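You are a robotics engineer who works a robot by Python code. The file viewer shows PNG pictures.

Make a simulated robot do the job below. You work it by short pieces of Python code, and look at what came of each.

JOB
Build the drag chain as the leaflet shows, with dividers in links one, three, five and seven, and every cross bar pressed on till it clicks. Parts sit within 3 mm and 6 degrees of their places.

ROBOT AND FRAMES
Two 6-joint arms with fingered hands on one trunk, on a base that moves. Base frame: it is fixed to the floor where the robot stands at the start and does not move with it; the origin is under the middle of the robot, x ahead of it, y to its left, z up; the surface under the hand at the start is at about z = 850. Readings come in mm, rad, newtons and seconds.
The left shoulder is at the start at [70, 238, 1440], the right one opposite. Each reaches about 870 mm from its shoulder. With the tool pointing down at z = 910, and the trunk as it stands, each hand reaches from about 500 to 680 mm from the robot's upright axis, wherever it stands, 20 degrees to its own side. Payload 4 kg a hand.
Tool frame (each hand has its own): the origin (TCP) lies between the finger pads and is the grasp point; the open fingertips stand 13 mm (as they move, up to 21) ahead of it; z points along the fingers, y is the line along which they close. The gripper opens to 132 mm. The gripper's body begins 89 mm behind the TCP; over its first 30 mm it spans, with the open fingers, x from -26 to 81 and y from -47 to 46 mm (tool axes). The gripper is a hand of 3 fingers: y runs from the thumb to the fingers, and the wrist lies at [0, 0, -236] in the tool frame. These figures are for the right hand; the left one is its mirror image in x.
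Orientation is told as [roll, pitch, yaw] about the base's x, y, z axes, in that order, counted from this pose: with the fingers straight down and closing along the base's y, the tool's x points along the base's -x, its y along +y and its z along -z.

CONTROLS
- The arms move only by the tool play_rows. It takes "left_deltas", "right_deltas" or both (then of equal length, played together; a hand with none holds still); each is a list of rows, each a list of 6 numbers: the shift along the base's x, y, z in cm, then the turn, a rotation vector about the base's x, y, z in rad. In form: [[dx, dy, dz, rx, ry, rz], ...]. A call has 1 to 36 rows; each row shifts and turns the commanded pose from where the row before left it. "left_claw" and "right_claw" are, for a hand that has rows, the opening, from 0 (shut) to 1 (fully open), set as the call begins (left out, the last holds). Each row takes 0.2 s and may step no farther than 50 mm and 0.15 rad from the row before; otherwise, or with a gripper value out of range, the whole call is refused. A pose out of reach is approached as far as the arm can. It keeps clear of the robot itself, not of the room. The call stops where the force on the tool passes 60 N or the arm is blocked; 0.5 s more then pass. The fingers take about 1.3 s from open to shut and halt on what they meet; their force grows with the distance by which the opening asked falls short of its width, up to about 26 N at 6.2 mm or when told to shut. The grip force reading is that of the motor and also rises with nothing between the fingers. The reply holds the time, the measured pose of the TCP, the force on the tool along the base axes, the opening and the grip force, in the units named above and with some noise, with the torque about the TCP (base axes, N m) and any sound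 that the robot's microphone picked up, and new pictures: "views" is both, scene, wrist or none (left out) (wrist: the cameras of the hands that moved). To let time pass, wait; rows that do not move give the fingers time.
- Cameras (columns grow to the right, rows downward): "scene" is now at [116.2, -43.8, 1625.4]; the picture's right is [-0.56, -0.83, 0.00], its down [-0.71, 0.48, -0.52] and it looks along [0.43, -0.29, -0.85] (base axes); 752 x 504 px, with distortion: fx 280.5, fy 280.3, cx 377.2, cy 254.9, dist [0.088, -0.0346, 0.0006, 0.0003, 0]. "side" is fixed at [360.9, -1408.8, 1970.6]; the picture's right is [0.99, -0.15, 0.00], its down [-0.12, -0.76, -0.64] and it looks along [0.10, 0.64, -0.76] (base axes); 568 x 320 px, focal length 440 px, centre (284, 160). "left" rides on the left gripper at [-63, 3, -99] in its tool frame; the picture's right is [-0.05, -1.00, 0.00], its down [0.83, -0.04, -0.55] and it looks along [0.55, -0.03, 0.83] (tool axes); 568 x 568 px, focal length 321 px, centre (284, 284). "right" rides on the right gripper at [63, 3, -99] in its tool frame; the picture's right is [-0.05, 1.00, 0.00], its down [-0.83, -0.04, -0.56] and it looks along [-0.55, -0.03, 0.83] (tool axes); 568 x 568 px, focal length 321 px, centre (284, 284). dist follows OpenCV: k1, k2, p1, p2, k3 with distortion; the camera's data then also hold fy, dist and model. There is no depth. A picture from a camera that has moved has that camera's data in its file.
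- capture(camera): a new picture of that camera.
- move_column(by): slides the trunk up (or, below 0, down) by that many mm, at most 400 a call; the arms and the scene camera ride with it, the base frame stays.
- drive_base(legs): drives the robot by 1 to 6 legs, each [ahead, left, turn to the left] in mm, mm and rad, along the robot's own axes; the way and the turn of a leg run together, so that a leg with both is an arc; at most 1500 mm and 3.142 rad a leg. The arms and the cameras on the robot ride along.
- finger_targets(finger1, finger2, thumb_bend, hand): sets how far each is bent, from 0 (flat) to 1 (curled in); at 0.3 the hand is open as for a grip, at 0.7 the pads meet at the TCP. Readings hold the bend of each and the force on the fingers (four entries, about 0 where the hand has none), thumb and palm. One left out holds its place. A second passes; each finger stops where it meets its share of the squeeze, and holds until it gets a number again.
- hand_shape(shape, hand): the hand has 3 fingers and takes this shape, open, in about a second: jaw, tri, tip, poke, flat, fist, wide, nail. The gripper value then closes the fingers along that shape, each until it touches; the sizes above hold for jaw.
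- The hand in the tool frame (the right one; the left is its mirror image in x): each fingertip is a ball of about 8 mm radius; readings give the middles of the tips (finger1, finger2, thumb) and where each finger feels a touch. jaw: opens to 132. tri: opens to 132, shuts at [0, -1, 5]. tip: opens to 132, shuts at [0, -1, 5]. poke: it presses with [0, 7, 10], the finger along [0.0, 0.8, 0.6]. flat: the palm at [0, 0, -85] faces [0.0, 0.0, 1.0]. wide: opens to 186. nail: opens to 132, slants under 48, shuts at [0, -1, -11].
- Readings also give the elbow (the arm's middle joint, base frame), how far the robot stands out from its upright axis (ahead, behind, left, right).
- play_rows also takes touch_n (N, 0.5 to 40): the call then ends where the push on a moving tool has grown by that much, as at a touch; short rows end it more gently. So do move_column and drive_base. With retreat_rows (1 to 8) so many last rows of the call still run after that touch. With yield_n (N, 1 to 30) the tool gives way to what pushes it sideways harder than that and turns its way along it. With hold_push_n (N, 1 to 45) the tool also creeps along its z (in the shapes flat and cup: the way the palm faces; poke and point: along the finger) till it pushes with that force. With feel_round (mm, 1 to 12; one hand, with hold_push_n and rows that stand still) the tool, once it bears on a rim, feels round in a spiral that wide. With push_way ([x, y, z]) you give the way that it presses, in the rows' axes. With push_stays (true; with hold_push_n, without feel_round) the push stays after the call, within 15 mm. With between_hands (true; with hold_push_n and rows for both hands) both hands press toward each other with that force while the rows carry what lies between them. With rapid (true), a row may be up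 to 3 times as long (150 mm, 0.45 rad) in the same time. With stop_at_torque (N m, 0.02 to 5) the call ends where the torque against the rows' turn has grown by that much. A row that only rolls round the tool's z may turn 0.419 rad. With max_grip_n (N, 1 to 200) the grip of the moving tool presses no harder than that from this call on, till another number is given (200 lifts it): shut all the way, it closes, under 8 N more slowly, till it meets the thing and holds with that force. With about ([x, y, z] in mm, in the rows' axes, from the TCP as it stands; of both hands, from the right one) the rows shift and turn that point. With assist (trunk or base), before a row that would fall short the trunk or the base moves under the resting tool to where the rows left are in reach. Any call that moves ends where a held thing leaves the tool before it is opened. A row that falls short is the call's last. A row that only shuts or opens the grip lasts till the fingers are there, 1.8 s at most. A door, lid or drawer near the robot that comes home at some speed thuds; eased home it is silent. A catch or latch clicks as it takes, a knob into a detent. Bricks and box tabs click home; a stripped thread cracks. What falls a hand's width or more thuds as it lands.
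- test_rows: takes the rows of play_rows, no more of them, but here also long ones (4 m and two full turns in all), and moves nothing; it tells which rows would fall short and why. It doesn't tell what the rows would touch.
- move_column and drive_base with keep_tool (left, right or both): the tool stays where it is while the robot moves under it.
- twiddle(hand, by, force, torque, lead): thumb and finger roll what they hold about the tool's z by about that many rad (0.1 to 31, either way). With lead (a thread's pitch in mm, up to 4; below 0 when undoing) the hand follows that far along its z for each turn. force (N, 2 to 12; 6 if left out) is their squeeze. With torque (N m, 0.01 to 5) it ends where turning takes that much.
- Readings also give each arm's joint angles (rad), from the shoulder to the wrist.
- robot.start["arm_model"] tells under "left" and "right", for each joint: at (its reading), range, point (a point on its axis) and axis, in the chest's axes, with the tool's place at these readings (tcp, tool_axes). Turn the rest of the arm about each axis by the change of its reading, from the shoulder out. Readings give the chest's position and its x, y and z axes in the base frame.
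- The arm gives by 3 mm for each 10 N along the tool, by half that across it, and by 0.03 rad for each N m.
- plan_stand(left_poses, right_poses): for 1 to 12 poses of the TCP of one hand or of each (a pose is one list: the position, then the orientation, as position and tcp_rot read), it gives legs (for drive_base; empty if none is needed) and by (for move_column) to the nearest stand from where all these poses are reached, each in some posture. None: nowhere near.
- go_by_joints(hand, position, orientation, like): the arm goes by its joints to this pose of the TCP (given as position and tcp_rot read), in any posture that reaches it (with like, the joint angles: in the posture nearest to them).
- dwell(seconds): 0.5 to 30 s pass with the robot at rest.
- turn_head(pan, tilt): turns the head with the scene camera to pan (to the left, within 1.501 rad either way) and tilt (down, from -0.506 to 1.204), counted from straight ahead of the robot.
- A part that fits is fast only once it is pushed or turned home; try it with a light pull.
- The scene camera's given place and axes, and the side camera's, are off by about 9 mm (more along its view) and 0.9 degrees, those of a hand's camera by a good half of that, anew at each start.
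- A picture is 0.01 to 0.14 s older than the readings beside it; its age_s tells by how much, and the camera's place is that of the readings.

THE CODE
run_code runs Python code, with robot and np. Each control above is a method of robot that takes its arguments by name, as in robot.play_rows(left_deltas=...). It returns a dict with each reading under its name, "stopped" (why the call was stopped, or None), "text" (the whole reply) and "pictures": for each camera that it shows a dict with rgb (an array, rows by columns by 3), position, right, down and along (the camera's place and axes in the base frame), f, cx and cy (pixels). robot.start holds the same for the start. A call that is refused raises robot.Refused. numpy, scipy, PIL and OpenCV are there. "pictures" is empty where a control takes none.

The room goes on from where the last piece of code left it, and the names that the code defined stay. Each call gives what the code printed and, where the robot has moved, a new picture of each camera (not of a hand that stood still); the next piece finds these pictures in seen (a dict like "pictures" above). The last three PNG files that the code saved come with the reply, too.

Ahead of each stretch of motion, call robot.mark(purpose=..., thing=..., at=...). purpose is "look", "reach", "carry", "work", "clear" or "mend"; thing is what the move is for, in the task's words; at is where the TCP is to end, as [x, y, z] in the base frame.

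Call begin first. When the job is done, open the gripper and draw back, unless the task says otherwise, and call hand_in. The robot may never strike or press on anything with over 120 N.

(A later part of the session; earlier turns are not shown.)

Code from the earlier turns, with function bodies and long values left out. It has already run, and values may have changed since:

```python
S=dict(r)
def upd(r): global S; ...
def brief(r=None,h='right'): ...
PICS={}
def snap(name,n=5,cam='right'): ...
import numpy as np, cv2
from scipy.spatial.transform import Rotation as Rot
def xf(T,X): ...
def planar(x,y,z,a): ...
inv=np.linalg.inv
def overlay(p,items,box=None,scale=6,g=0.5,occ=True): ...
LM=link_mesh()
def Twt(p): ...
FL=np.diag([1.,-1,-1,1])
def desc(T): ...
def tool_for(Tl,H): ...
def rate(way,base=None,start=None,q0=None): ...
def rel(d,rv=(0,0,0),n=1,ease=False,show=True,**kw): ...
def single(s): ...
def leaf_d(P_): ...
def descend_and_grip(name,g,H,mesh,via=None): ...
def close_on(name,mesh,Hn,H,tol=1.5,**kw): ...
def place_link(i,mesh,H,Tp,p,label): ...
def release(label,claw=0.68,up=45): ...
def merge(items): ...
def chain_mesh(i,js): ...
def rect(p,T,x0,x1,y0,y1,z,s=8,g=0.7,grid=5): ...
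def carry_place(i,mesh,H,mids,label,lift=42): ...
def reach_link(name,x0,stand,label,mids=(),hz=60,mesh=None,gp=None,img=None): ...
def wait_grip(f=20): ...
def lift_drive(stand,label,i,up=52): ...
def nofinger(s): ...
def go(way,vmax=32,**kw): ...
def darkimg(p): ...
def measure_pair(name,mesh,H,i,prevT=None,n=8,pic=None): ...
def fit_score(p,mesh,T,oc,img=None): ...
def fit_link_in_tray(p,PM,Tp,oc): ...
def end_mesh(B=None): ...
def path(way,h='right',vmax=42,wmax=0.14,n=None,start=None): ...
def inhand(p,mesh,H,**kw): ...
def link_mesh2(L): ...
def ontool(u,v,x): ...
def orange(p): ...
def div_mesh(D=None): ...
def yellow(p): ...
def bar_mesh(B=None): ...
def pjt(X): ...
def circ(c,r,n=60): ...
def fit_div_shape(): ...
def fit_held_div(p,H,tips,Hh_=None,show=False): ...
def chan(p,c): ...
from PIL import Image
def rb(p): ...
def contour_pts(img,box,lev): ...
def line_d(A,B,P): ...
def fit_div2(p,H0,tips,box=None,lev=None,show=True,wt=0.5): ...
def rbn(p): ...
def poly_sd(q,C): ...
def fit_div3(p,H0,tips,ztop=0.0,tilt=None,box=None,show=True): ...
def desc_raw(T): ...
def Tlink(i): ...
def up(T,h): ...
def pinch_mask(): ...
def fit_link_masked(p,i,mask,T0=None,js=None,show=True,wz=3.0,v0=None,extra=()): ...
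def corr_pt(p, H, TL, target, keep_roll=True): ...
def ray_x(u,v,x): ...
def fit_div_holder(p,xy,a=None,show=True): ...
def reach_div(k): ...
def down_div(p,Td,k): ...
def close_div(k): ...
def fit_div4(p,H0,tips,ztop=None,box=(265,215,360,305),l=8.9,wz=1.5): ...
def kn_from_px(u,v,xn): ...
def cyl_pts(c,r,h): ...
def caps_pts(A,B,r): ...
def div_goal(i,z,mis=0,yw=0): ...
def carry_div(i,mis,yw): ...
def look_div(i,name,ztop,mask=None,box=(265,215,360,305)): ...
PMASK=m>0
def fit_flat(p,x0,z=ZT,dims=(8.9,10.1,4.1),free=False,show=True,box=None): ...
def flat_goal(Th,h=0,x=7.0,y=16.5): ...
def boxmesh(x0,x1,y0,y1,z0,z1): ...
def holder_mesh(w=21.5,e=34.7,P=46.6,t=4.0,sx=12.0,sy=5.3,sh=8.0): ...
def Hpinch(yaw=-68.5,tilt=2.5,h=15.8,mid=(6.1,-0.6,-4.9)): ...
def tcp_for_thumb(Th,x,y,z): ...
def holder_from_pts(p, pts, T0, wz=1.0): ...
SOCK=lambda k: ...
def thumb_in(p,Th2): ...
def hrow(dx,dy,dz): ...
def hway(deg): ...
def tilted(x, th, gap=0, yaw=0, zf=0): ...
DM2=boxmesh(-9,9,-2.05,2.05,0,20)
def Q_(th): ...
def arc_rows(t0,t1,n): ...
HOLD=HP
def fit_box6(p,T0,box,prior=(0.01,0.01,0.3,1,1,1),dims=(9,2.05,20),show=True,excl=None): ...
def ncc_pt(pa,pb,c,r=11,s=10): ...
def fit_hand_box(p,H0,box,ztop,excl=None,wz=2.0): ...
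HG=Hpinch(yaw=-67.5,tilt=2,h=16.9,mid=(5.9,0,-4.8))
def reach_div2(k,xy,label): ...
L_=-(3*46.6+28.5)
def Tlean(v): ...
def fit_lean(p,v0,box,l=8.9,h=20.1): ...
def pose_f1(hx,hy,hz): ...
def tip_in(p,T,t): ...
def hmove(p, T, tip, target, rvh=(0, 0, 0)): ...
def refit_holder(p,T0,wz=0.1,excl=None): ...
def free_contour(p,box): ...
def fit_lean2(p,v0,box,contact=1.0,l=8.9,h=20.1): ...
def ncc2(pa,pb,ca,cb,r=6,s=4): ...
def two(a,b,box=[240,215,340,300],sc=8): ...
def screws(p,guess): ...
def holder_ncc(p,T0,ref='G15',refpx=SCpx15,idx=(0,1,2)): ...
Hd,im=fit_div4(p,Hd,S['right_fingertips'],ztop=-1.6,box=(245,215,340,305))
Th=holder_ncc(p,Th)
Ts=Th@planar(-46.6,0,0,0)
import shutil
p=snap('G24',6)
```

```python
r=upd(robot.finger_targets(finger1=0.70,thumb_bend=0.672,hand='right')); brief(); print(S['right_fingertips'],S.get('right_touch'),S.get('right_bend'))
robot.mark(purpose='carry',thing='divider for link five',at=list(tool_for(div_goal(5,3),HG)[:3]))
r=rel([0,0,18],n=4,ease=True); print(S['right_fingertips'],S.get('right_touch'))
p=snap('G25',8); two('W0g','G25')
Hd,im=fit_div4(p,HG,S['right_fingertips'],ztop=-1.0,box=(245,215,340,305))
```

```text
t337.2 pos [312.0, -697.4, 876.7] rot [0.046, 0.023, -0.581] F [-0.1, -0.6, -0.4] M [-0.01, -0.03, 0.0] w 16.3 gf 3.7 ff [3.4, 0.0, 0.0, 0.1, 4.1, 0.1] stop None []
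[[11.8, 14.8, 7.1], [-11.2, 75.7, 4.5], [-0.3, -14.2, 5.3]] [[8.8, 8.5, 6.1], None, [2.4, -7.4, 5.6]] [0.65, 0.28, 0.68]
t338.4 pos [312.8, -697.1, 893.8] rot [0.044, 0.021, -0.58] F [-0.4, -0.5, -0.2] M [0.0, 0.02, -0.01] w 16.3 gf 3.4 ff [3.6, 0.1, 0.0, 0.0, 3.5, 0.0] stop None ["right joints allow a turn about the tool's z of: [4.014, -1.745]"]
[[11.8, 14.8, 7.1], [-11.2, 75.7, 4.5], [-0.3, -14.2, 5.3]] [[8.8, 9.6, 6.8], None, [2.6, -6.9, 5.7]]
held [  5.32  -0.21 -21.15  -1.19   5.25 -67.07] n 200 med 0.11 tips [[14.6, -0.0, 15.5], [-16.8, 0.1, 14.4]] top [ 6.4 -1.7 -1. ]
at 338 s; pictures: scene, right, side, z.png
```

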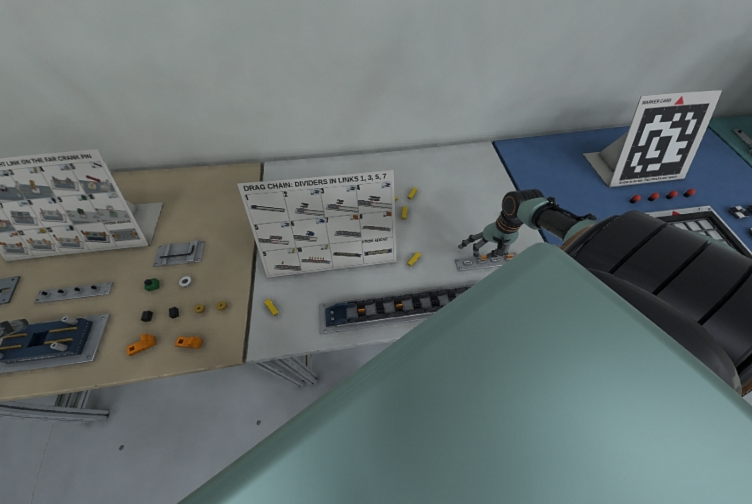

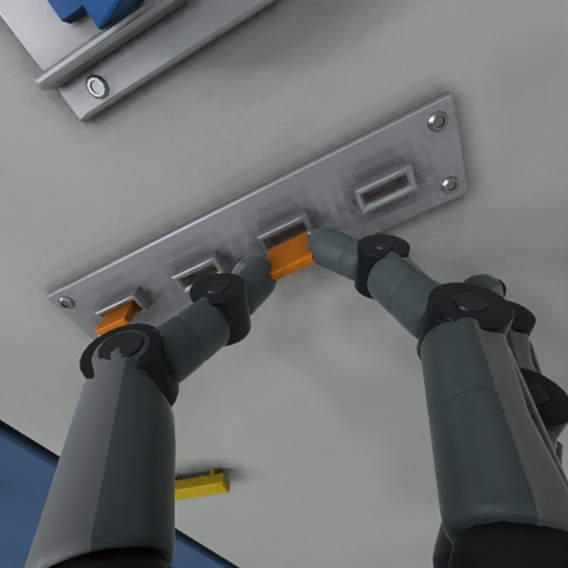

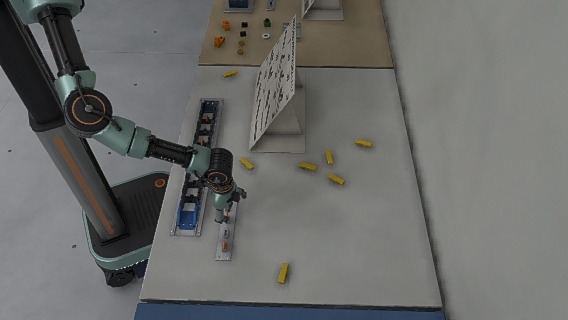

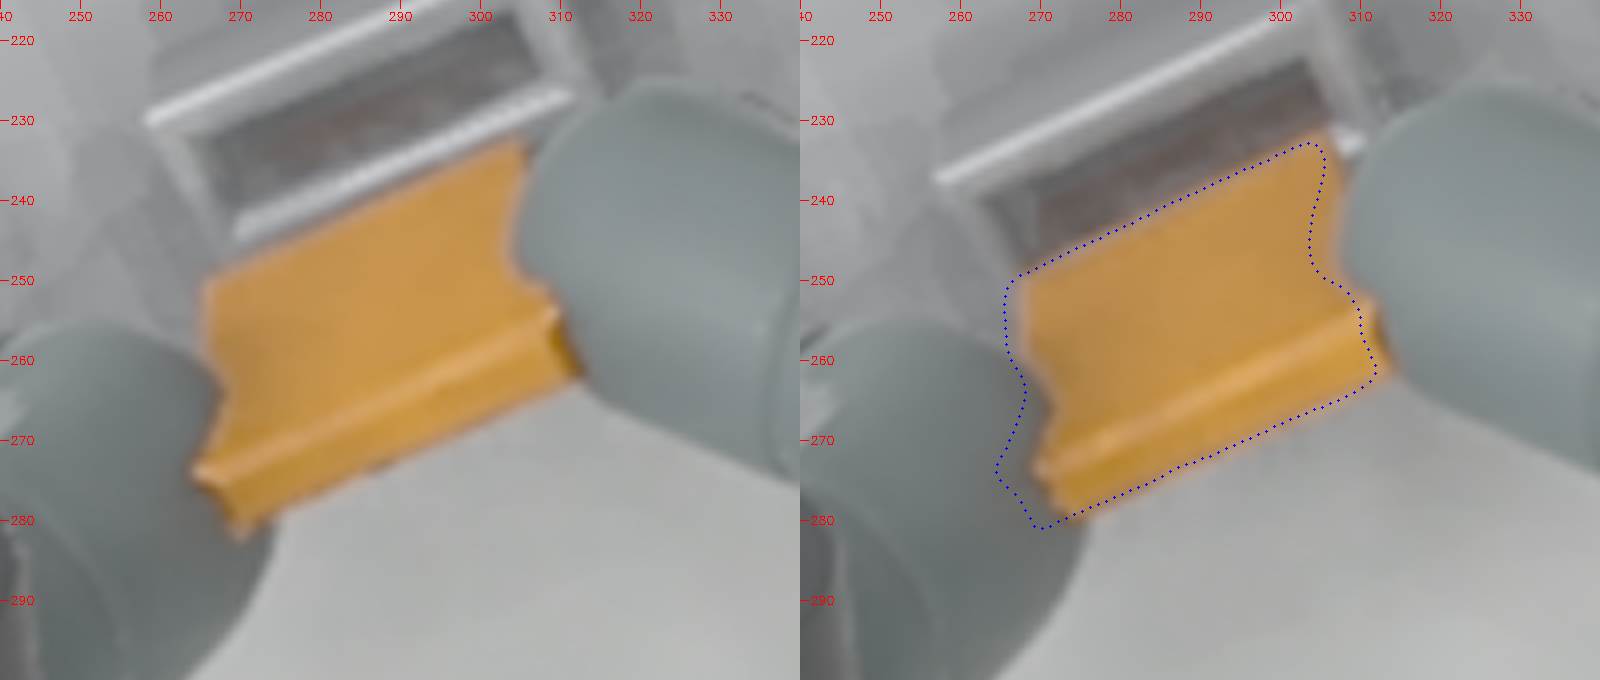

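```python
def carry_div(i,mis,yw,vmax=18):
    g=tool_for(div_goal(i,3,mis,yw),Hd); gh=g+[0,0,24,0,0,0]
    p0=np.r_[S['right_position'],S['right_tcp_rot']]; dv=gh[:2]-p0[:2]; dv/=np.linalg.norm(dv)
    way=[np.r_[p0[:2]+dv*30,915,p0[3:]*0.9+gh[3:]*0.1],np.r_[gh[:2]-dv*25,915,gh[3:]],gh]
    print(g.round(3),rate(way))
    go(way,vmax=vmax,check=True)
carry_div(5,1,0); print(S['right_fingertips'])
p,H,TL=look_div(5,'G26',-1.0,box=(245,215,340,305))
```

```text
[ 230.55 -490.98  879.52    0.06    0.05   -0.59] {'n': 7, 'err': 0.2, 'q1': -0.49, 'q2': (0.66, 0.97), 'q4': (1.1, 1.81), 'q6': -1.26, 'q7': (-1.15, -0.56), 'arm': 246, 'hand': 116}
t342.0 pos [228.8, -491.2, 905.1] rot [0.058, 0.049, -0.59] F [-0.5, -0.3, -0.1] M [0.01, -0.03, 0.01] w 16.3 gf 3.0 ff [3.5, 0.0, 0.1, 0.0, 3.5, 0.0] stop None ["right joints allow a turn about the tool's z of: [3.491, -2.443]"]
[[11.8, 14.8, 7.1], [-11.2, 75.7, 4.5], [-0.3, -14.2, 5.3]]
held [  6.02  -0.27 -21.1   -1.21   6.05 -69.35] n 204 med 0.1 tips [[14.1, -0.0, 15.6], [-17.3, -1.1, 14.0]] top [ 7.2 -2.1 -1. ]
link 5 [-3.65 -0.52  0.11 -0.01  0.   -0.2 ] 204 205 0.15
divider in link [ 3.43  1.09 29.68  0.2   2.01 -2.28]
at 342 s; pictures: scene, right, side, z.png
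```

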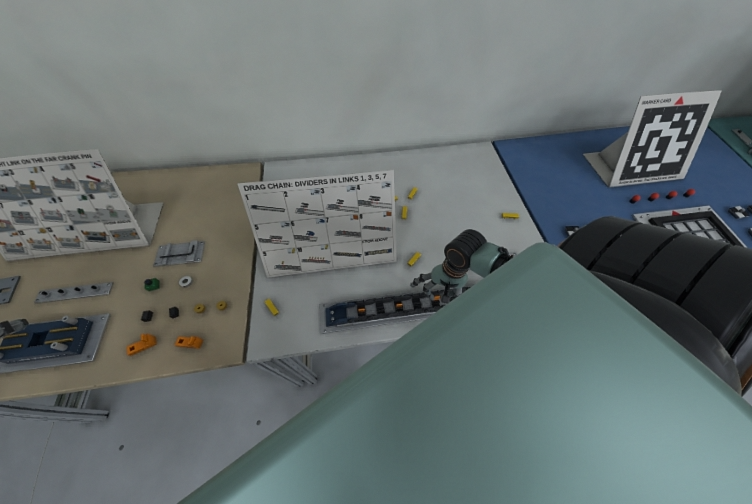

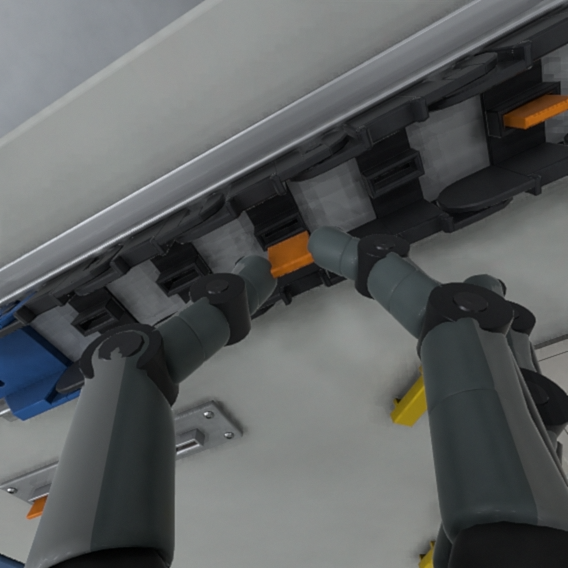

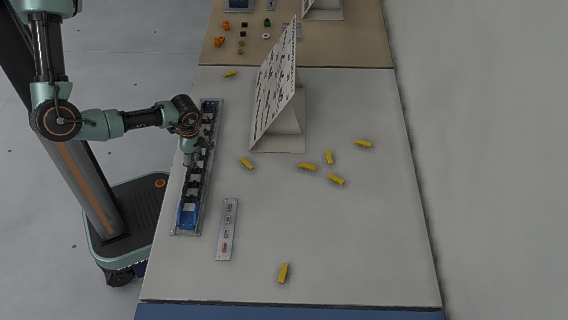

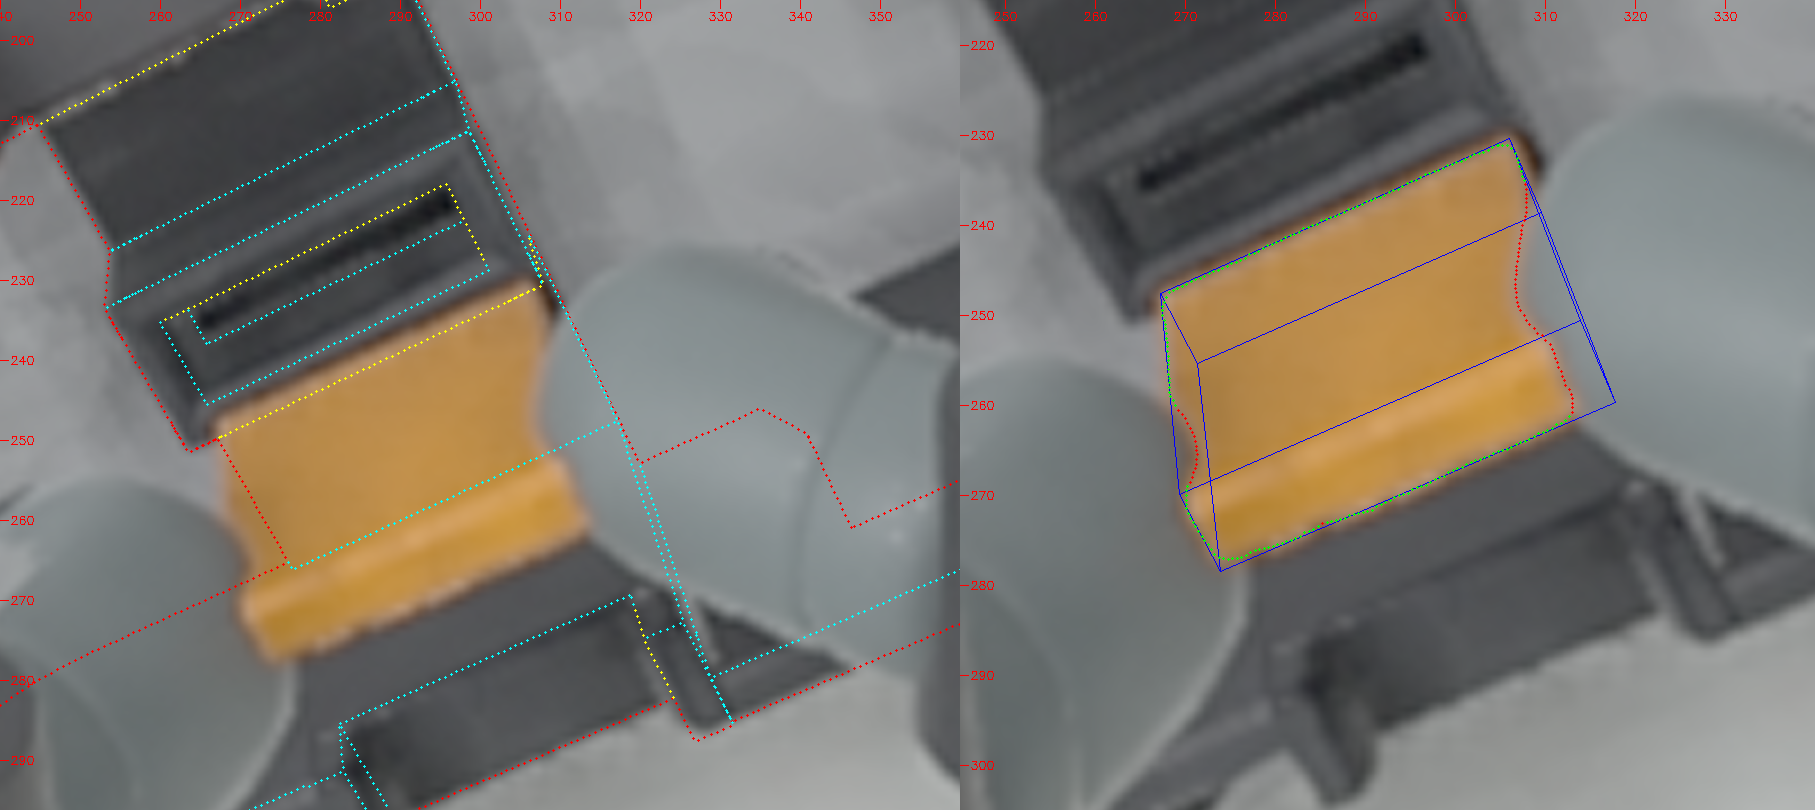

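```python
Hd=H
def corr_turn(p,H,TL,target,rv):
    Tn=Twt(p); b=(Tn@FL@H)[:3,3]
    return xf(TL,np.array([target],float))[0]-(Tn[:3,3]+Rot.from_rotvec(rv).apply(b-Tn[:3,3]))
rv=np.array([0.01,0,0.03]); d=corr_turn(p,Hd,TL,[0,-0.1,14],rv); print(d)
rows=[list(np.r_[d[:2]/20,d[2]/30,rv/2]),list(np.r_[d[:2]/20,d[2]/30,rv/2]),[0,0,d[2]/30,0,0,0]]
r=upd(robot.play_rows(right_deltas=rows,touch_n=3)); brief()
p,H,TL=look_div(5,'G27',-1.0,box=(245,215,340,305))
```

```text
[  0.67  -3.65 -15.73]
t343.1 pos [230.4, -494.9, 889.9] rot [0.068, 0.055, -0.558] F [0.3, 0.3, 0.2] M [0.01, 0.0, -0.01] w 16.3 gf 3.1 ff [3.5, 0.0, 0.1, 0.0, 3.5, 0.0] stop None ["right joints allow a turn about the tool's z of: [3.491, -2.269]"]
held [  5.91  -0.11 -21.03  -0.88   6.38 -69.29] n 199 med 0.1 tips [[14.2, 0.1, 15.6], [-17.2, -1.0, 13.9]] top [ 7.  -2.1 -1. ]
link 5 [ 0.72 -0.02  0.44 -0.    0.    0.58] 131 275 0.13
divider in link [-4.05 -0.77 13.28  0.71  1.71 -1.22]
at 343 s; pictures: scene, right, side, z.png
```

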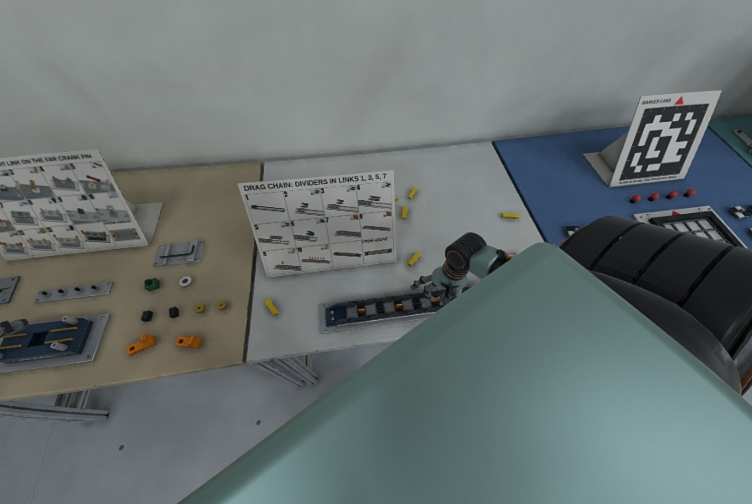

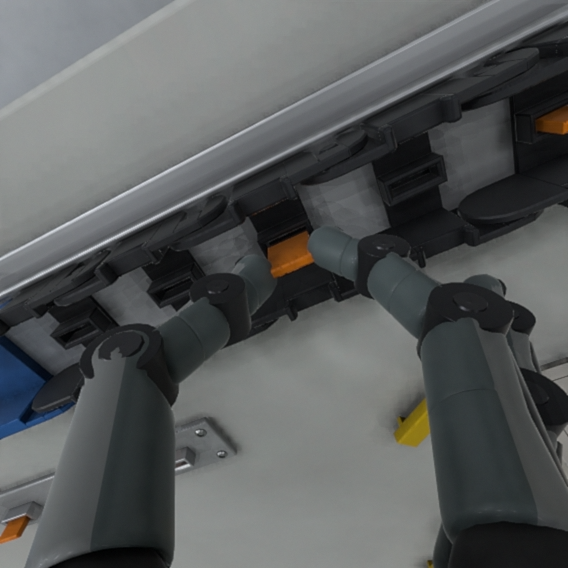

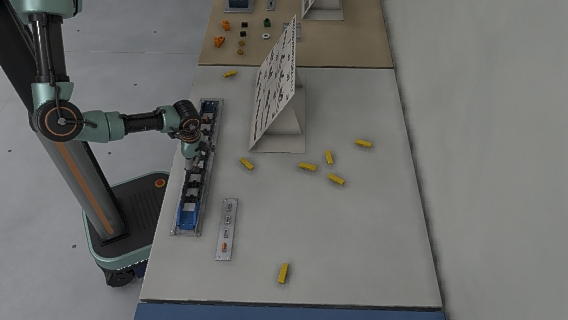

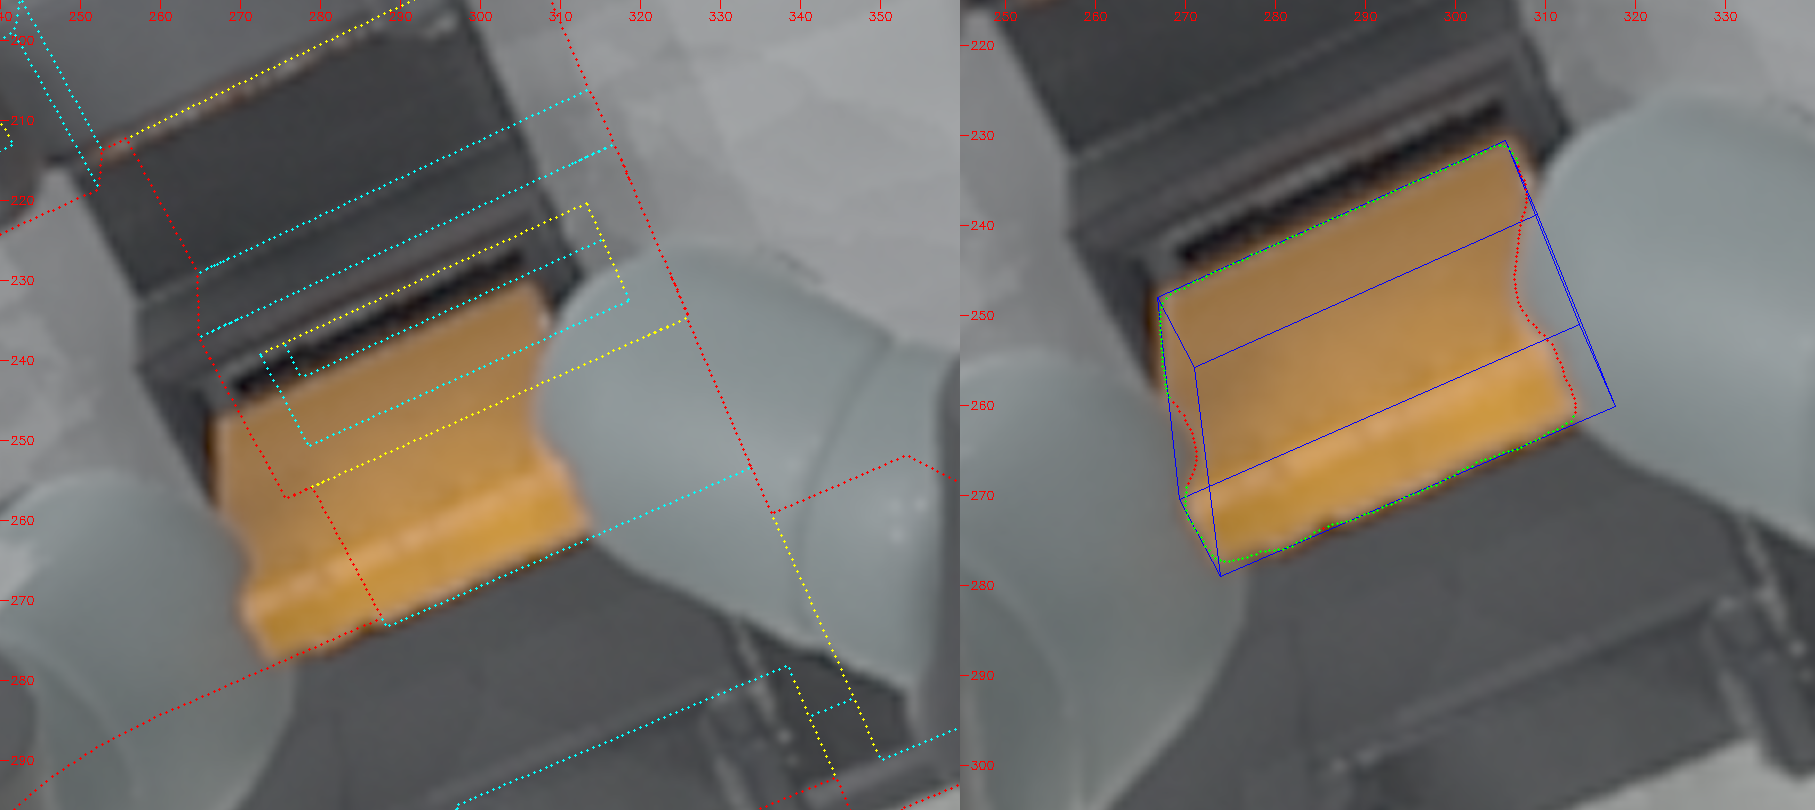

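```python
TL=fit_link_masked(p,5,PMASK,wz=0.7,v0=[-3.6,0,0,0,0,0])
print('divider in link',desc(inv(TL)@Twt(p)@FL@H))
Image.fromarray(overlay(p,[(LM,TL)],box=[240,195,360,305],scale=8).astype(np.uint8)).save('z.png')
```

```text
link 5 [-3.36 -0.44 -0.19 -0.    0.   -0.  ] 210 228 0.1
divider in link [ 0.04 -0.39 13.91  0.71  1.71 -0.63]
at 343 s; pictures: z.png
```

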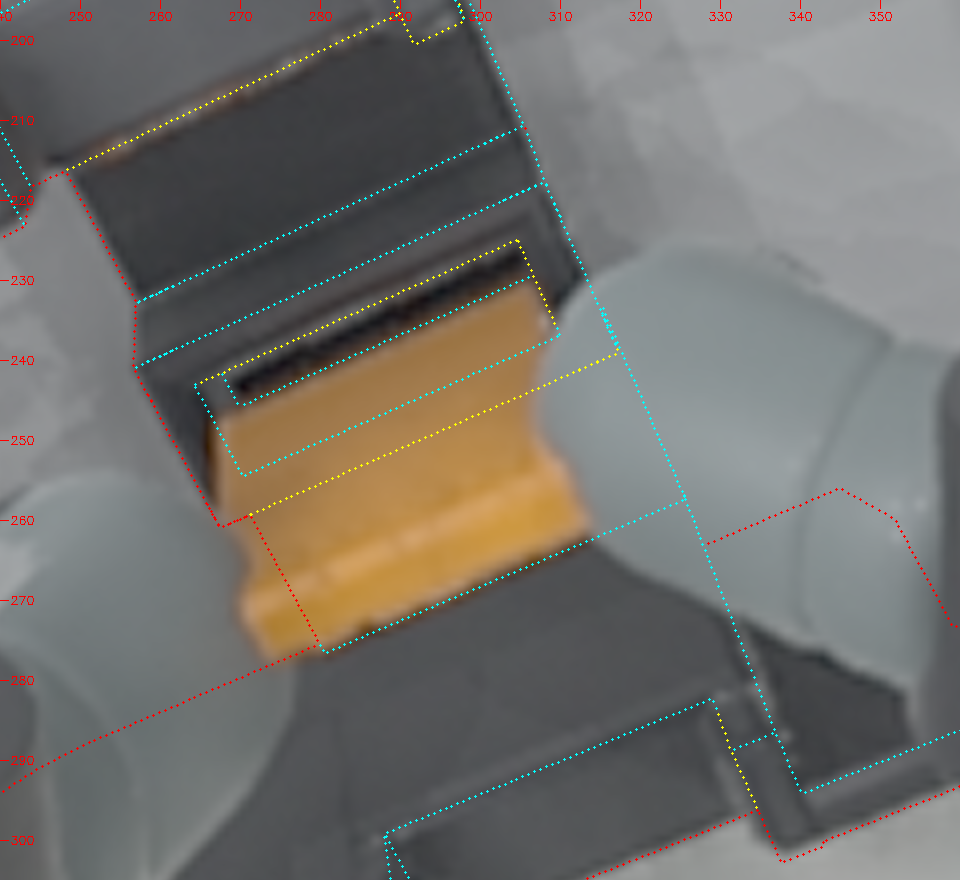

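```python
Hd=H
d=corr_pt(p,Hd,TL,[-0.1,-0.2,3.6]); print(d)
rows=[list(np.r_[d[:2]/10,-0.1,0,0,0]),[0,0,-0.2,0,0,0],[0,0,-0.25,0,0,0],[0,0,-0.25,0,0,0],[0,0,(d[2]+8)/10,0,0,0]]
r=upd(robot.play_rows(right_deltas=rows,touch_n=2.5)); brief(); print(S['right_fingertips'],S.get('right_touch'))
p=snap('G28',5); TL=fit_link_masked(p,5,PMASK,wz=0.7,v0=[-3.4,0,0,0,0,0]); print('divider in link',desc(inv(TL)@Twt(p)@FL@Hd))
two('W0j','G28')
```

```text
[ -0.21  -0.1  -10.31]
t344.4 pos [231.1, -493.8, 878.7] rot [0.067, 0.055, -0.56] F [-0.4, 1.1, 0.6] M [-0.01, 0.01, 0.02] w 16.3 gf 3.3 ff [3.6, 0.0, 0.0, 0.0, 3.8, 0.0] stop None ["right joints allow a turn about the tool's z of: [3.665, -2.269]"]
[[11.8, 14.8, 7.1], [-11.2, 75.7, 4.5], [-0.3, -14.2, 5.3]] [[8.3, 9.4, 5.9], None, [2.5, -7.1, 6.0]]
link 5 [-3.84 -0.32 -0.48 -0.02  0.    0.  ] 252 266 0.17
divider in link [ 0.23 -0.05  3.93  0.68  1.68 -0.69]
at 344 s; pictures: scene, right, side, z.png
```

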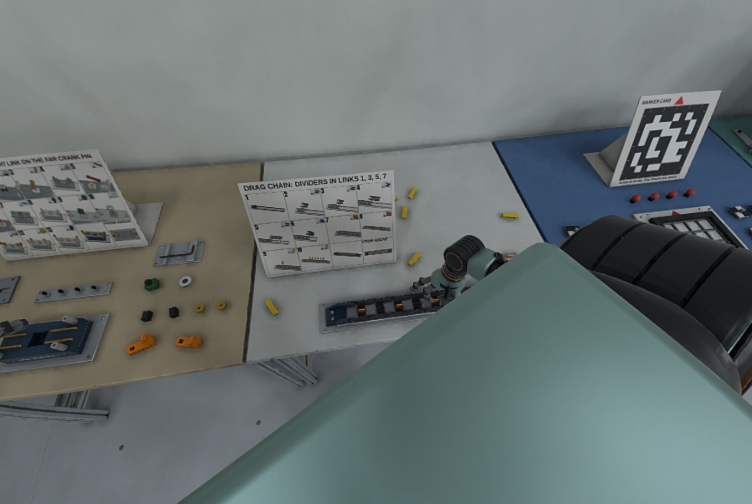

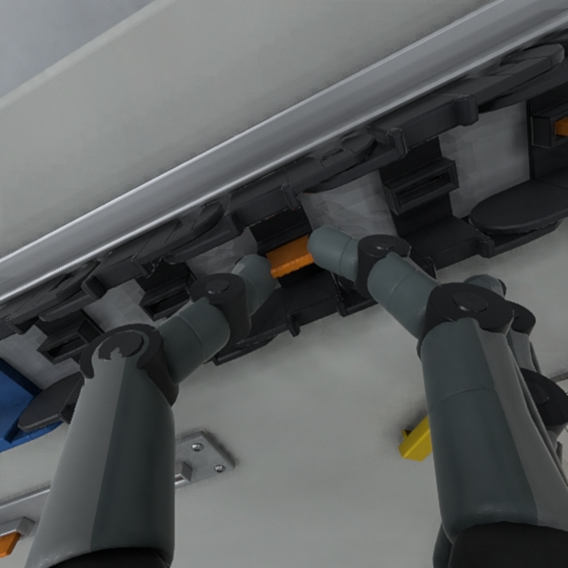

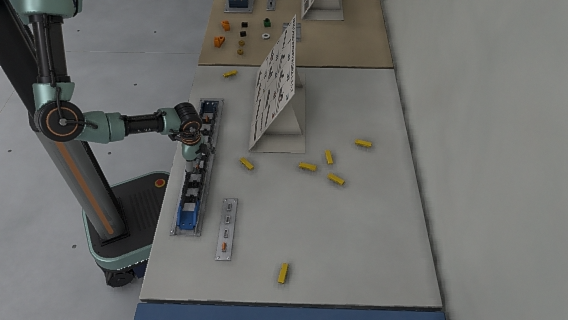

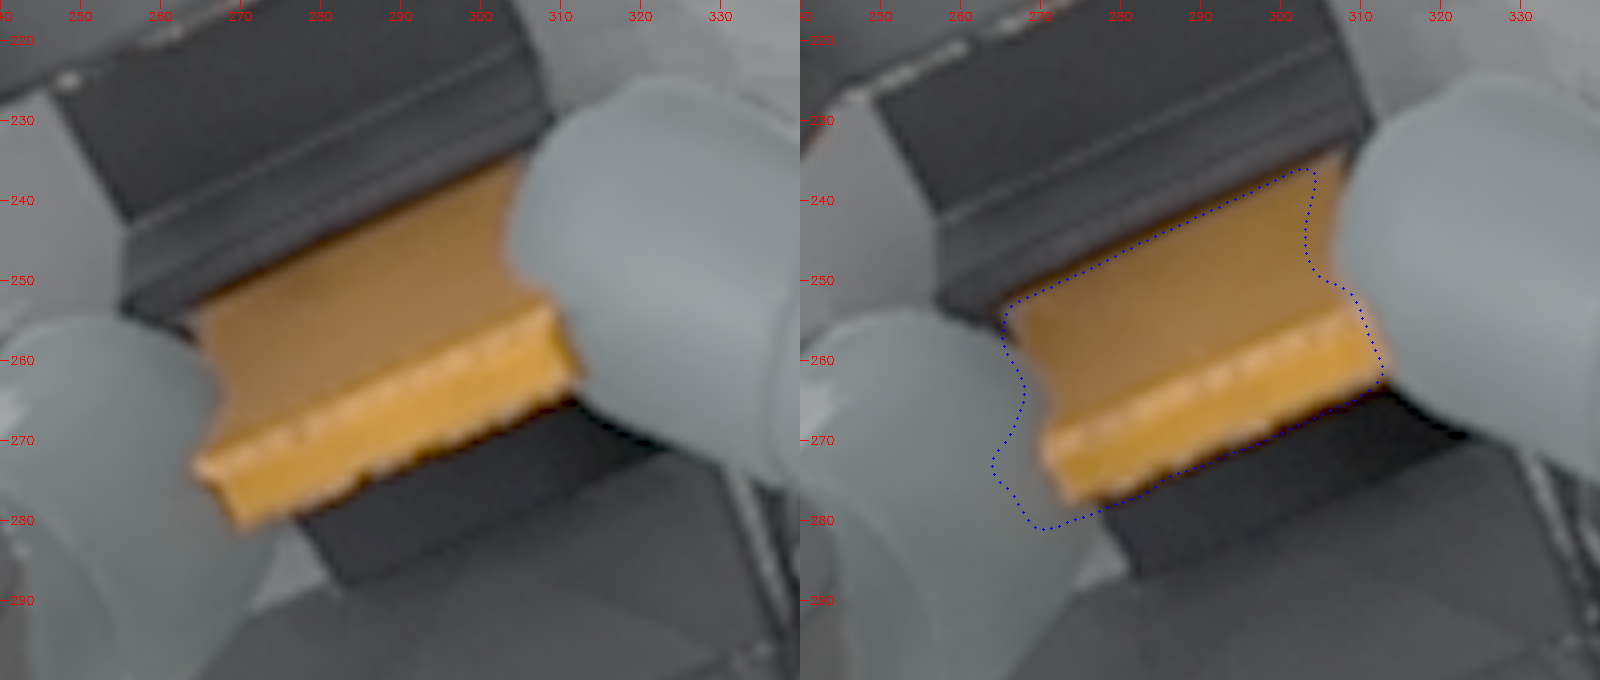

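```python
p0=np.array(S['right_position'])
robot.mark(purpose='clear',thing='divider in link five',at=list(p0+[0,0,27]))
r=upd(robot.finger_targets(finger1=0.61,thumb_bend=0.643,hand='right')); brief(); print(S['right_fingertips'],S.get('right_touch'))
rel([0,0,27],n=3,ease=True)
p=snap('G29',4); TL=fit_link_masked(p,5,PMASK,wz=0.7,v0=[-3.4,0,0,0,0,0])
Image.fromarray(overlay(p,[(DM2,TL@planar(0,0,3,0))],box=[240,180,360,280],scale=8).astype(np.uint8)).save('z2.png')
pr=PICS['G23']; Thr=holder_ncc(pr,Th); HS=FL@inv(Twt(pr))@Thr@planar(-46.6,0,0,0); print('socket in hand at the good grasp',desc(HS))
Ts3=Thr@planar(-139.8,0,0,0); g=tool_for(Ts3,HS); gh=g+[0,0,16,0,0,0]
p0=np.r_[S['right_position'],S['right_tcp_rot']]; dv=gh[:2]-p0[:2]; dv/=np.linalg.norm(dv)
way=[np.r_[p0[:2]+dv*30,914,p0[3:]],np.r_[gh[:2]-dv*35,912,gh[3:]],gh]
print(g.round(3),rate(way))
robot.mark(purpose='reach',thing='divider for link seven',at=list(g[:3]))
go(way,vmax=36,check=True)
p=snap('W3a',6)
Image.fromarray(overlay(p,[(DM2,Ts3@planar(0,0,1,0)),(HOLD,Thr)],box=[150,60,568,340],scale=3.5,occ=False).astype(np.uint8)).save('z.png')
```

```text
t345.6 pos [231.1, -494.1, 878.7] rot [0.067, 0.055, -0.56] F [0.0, 0.5, 0.3] M [-0.02, 0.0, -0.01] w 27.8 gf 0.0 ff [0.1, 0.0, 0.0, 0.0, 0.0, 0.0] stop None []
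[[11.5, 21.5, 5.4], [-11.2, 75.7, 4.5], [-0.2, -18.6, 4.7]] None
t346.7 pos [231.5, -495.2, 907.3] rot [0.067, 0.055, -0.56] F [1.2, -0.1, -0.2] M [-0.01, -0.03, 0.0] w 28.3 gf 0.0 ff [0.0, 0.1, 0.1, 0.1, 0.0, 0.0] stop None ["right joints allow a turn about the tool's z of: [3.491, -2.269]"]
link 5 [-3.58  0.22  1.07 -0.01 -0.   -0.01] 152 157 0.11
[array([459.6, 127.2]), array([471. , 197.2]), array([ 45.6, 324.4])]
holder [ 0.63 -0.3   0.18  0.  ] [ 0.3  0.5 -0.2 -0.5 -0.1 -0.   0.   0.2]
socket in hand at the good grasp [  4.94   0.88 -22.88  -0.15   2.83 -67.42]
[ 296.09 -788.8   877.65    0.04    0.02   -0.58] {'n': 9, 'err': 0.2, 'q1': -0.54, 'q2': (0.69, 1.04), 'q4': (0.68, 1.8), 'q6': -1.25, 'q7': (-1.53, -0.6), 'arm': 248, 'hand': 122}
t349.4 pos [294.1, -786.9, 892.4] rot [0.049, 0.023, -0.578] F [0.1, 0.9, -0.6] M [-0.03, -0.01, -0.01] w 28.3 gf 0.1 ff [0.1, 0.0, 0.1, 0.0, 0.0, 0.1] stop None ["right joints allow a turn about the tool's z of: [4.538, -1.396]"]
at 349 s; pictures: scene, right, side, z2.png, z.png
```

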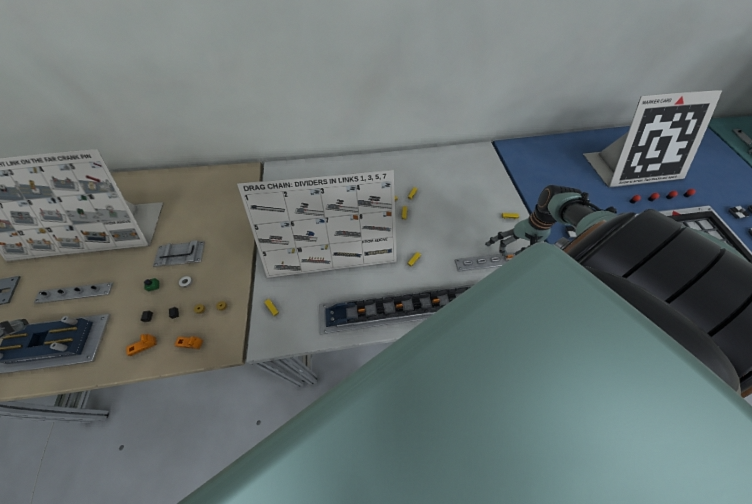

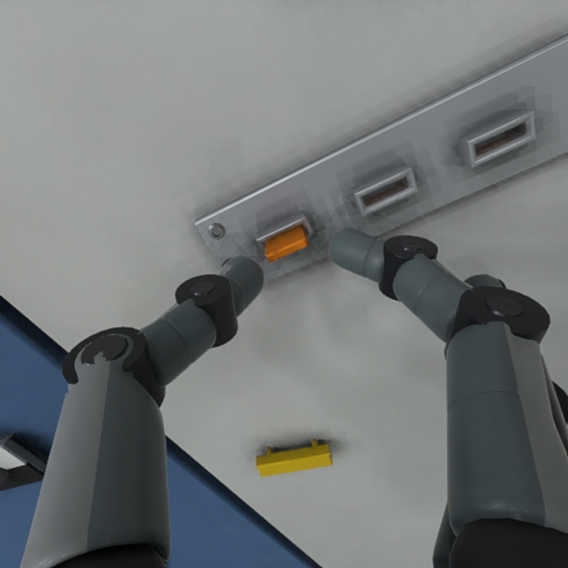

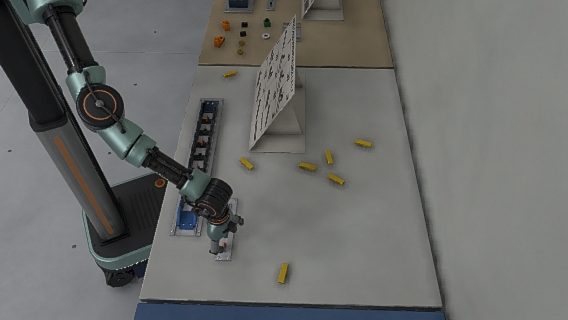

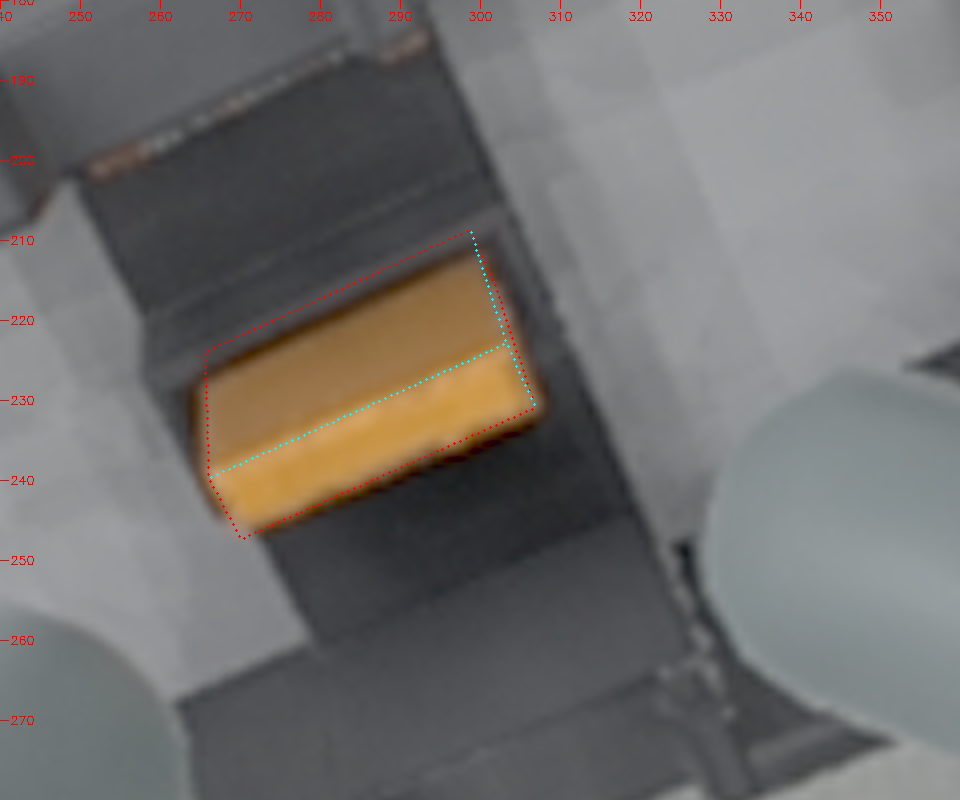

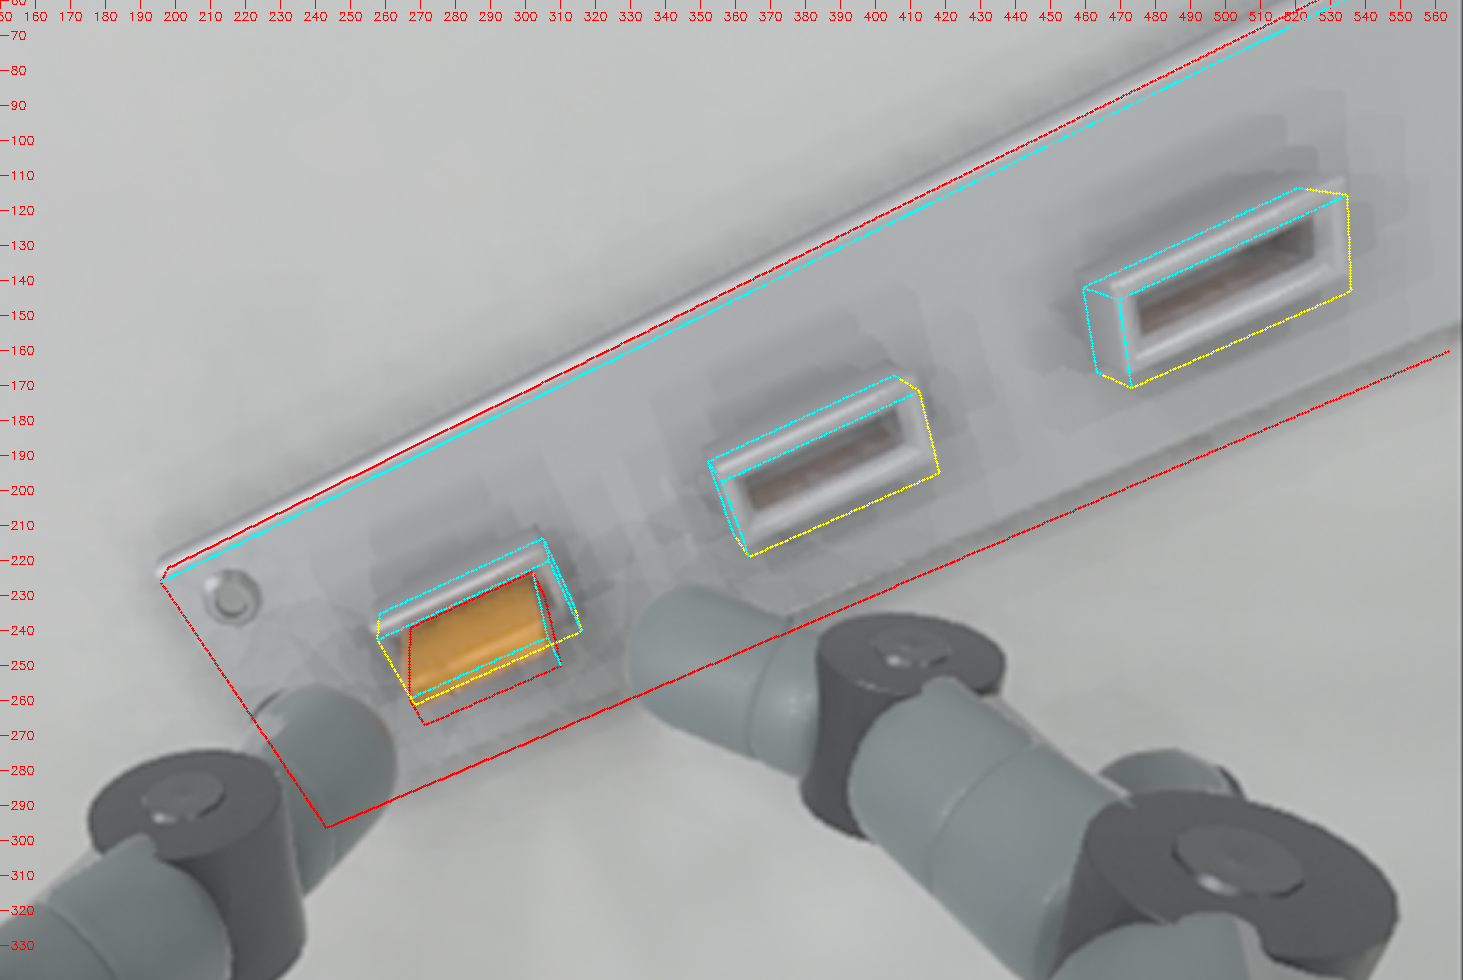

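```python
p=PICS['W3a']
pts=[((467,141.3),(-58.6,5.3,8)),((534,110.3),(-34.6,5.3,8)),((535,138),(-34.6,-5.3,8)),((471.3,166.5),(-58.6,-5.3,8)),((354,193.5),(-105.2,5.3,8)),((411.5,167.3),(-81.2,5.3,8)),((256.3,238.7),(-151.8,5.3,8)),((305.3,216.3),(-127.8,5.3,8)),((216,231),(L_,13.85,1.5))]
Th=holder_from_pts(p,pts,Thr,wz=0.2); Ts3=Th@planar(-139.8,0,0,0)
print(desc(FL@inv(Twt(p))@Ts3))
d=Ts3[:3,3]-(Twt(p)@FL@HS)[:3,3]; print(d)
rows=[list(np.r_[d[:2]/10,d[2]/20,0,0,0]),[0,0,d[2]/20,0,0,0]]
r=upd(robot.play_rows(right_deltas=rows,touch_n=3)); brief()
p=snap('W3b',5); two('G23','W3b')
```

```text
holder [ 0.04  1.71 -0.72 -0.  ] [ 1.1 -0.5 -0.6  0.3 -0.5  0.4  0.5 -0.2  0.6 -0.4 -0.5 -0.2 -0.4 -0.1 -0.2 -0.3  0.   1.1 -0.1 -0.2]
[  4.26   1.53 -37.93  -0.17   2.94 -67.63]
[  0.31  -0.15 -15.07]
t350.4 pos [294.7, -787.7, 877.1] rot [0.047, 0.021, -0.578] F [0.2, 0.5, 0.1] M [-0.01, -0.02, 0.01] w 28.3 gf 0.1 ff [0.0, 0.0, 0.0, 0.1, 0.0, 0.0] stop None ["right joints allow a turn about the tool's z of: [4.538, -1.396]"]
at 350 s; pictures: scene, right, side, z.png
```

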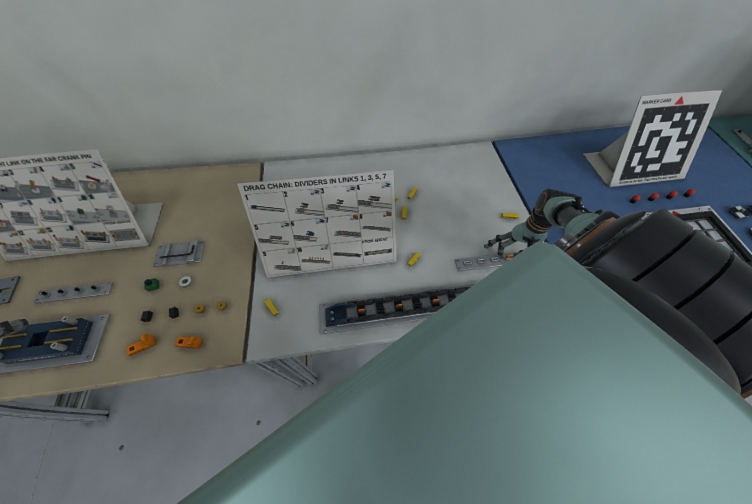

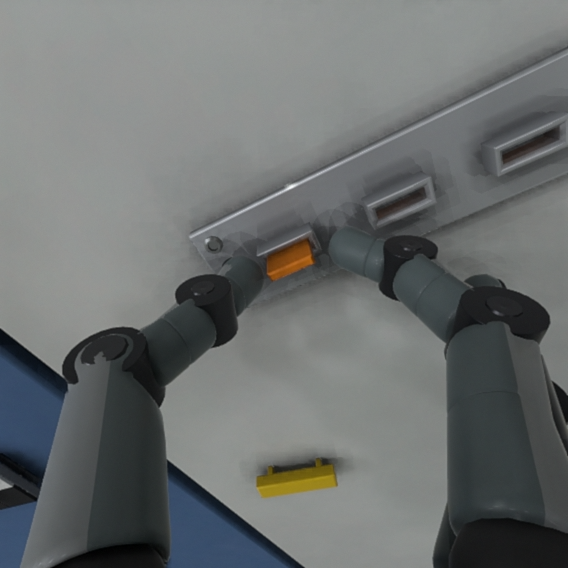

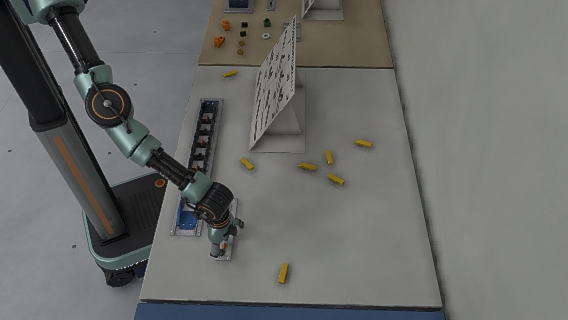

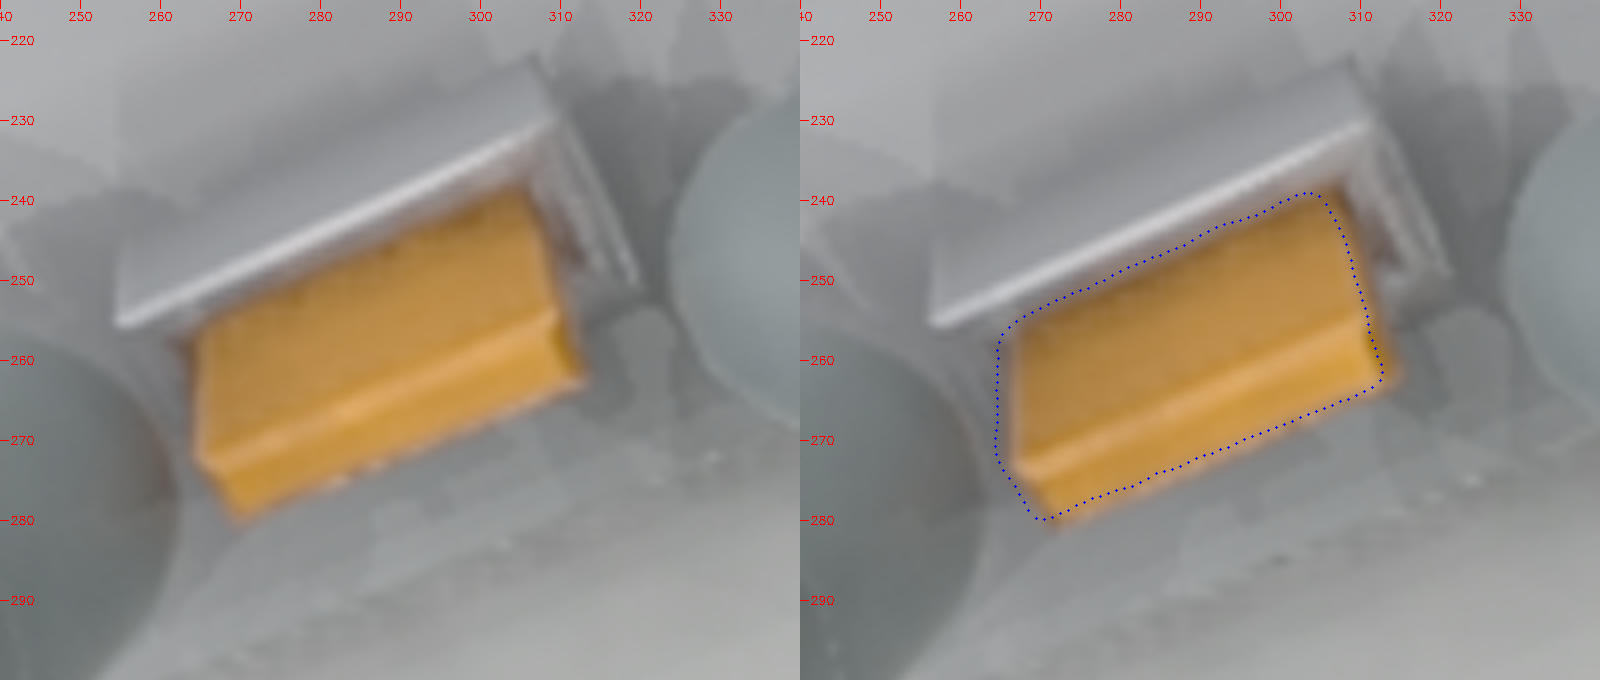

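```python
r=upd(robot.finger_targets(finger1=0.70,thumb_bend=0.672,hand='right')); brief(); print(S['right_fingertips'],S.get('right_touch'),S.get('right_bend'))
p=snap('W3c',6); two('G24','W3c')
```

```text
t351.7 pos [294.9, -787.5, 877.3] rot [0.047, 0.021, -0.578] F [0.8, 0.2, 0.5] M [0.0, 0.02, -0.01] w 17.7 gf 2.1 ff [1.7, 0.0, 0.1, 0.0, 1.5, 0.1] stop None []
[[12.3, 15.9, 7.1], [-11.2, 75.7, 4.5], [-0.1, -13.8, 2.9]] [[8.7, 9.8, 5.7], None, [3.7, -7.3, 5.2]] [0.64, 0.28, 0.66]
at 352 s; pictures: scene, right, side, z.png
```

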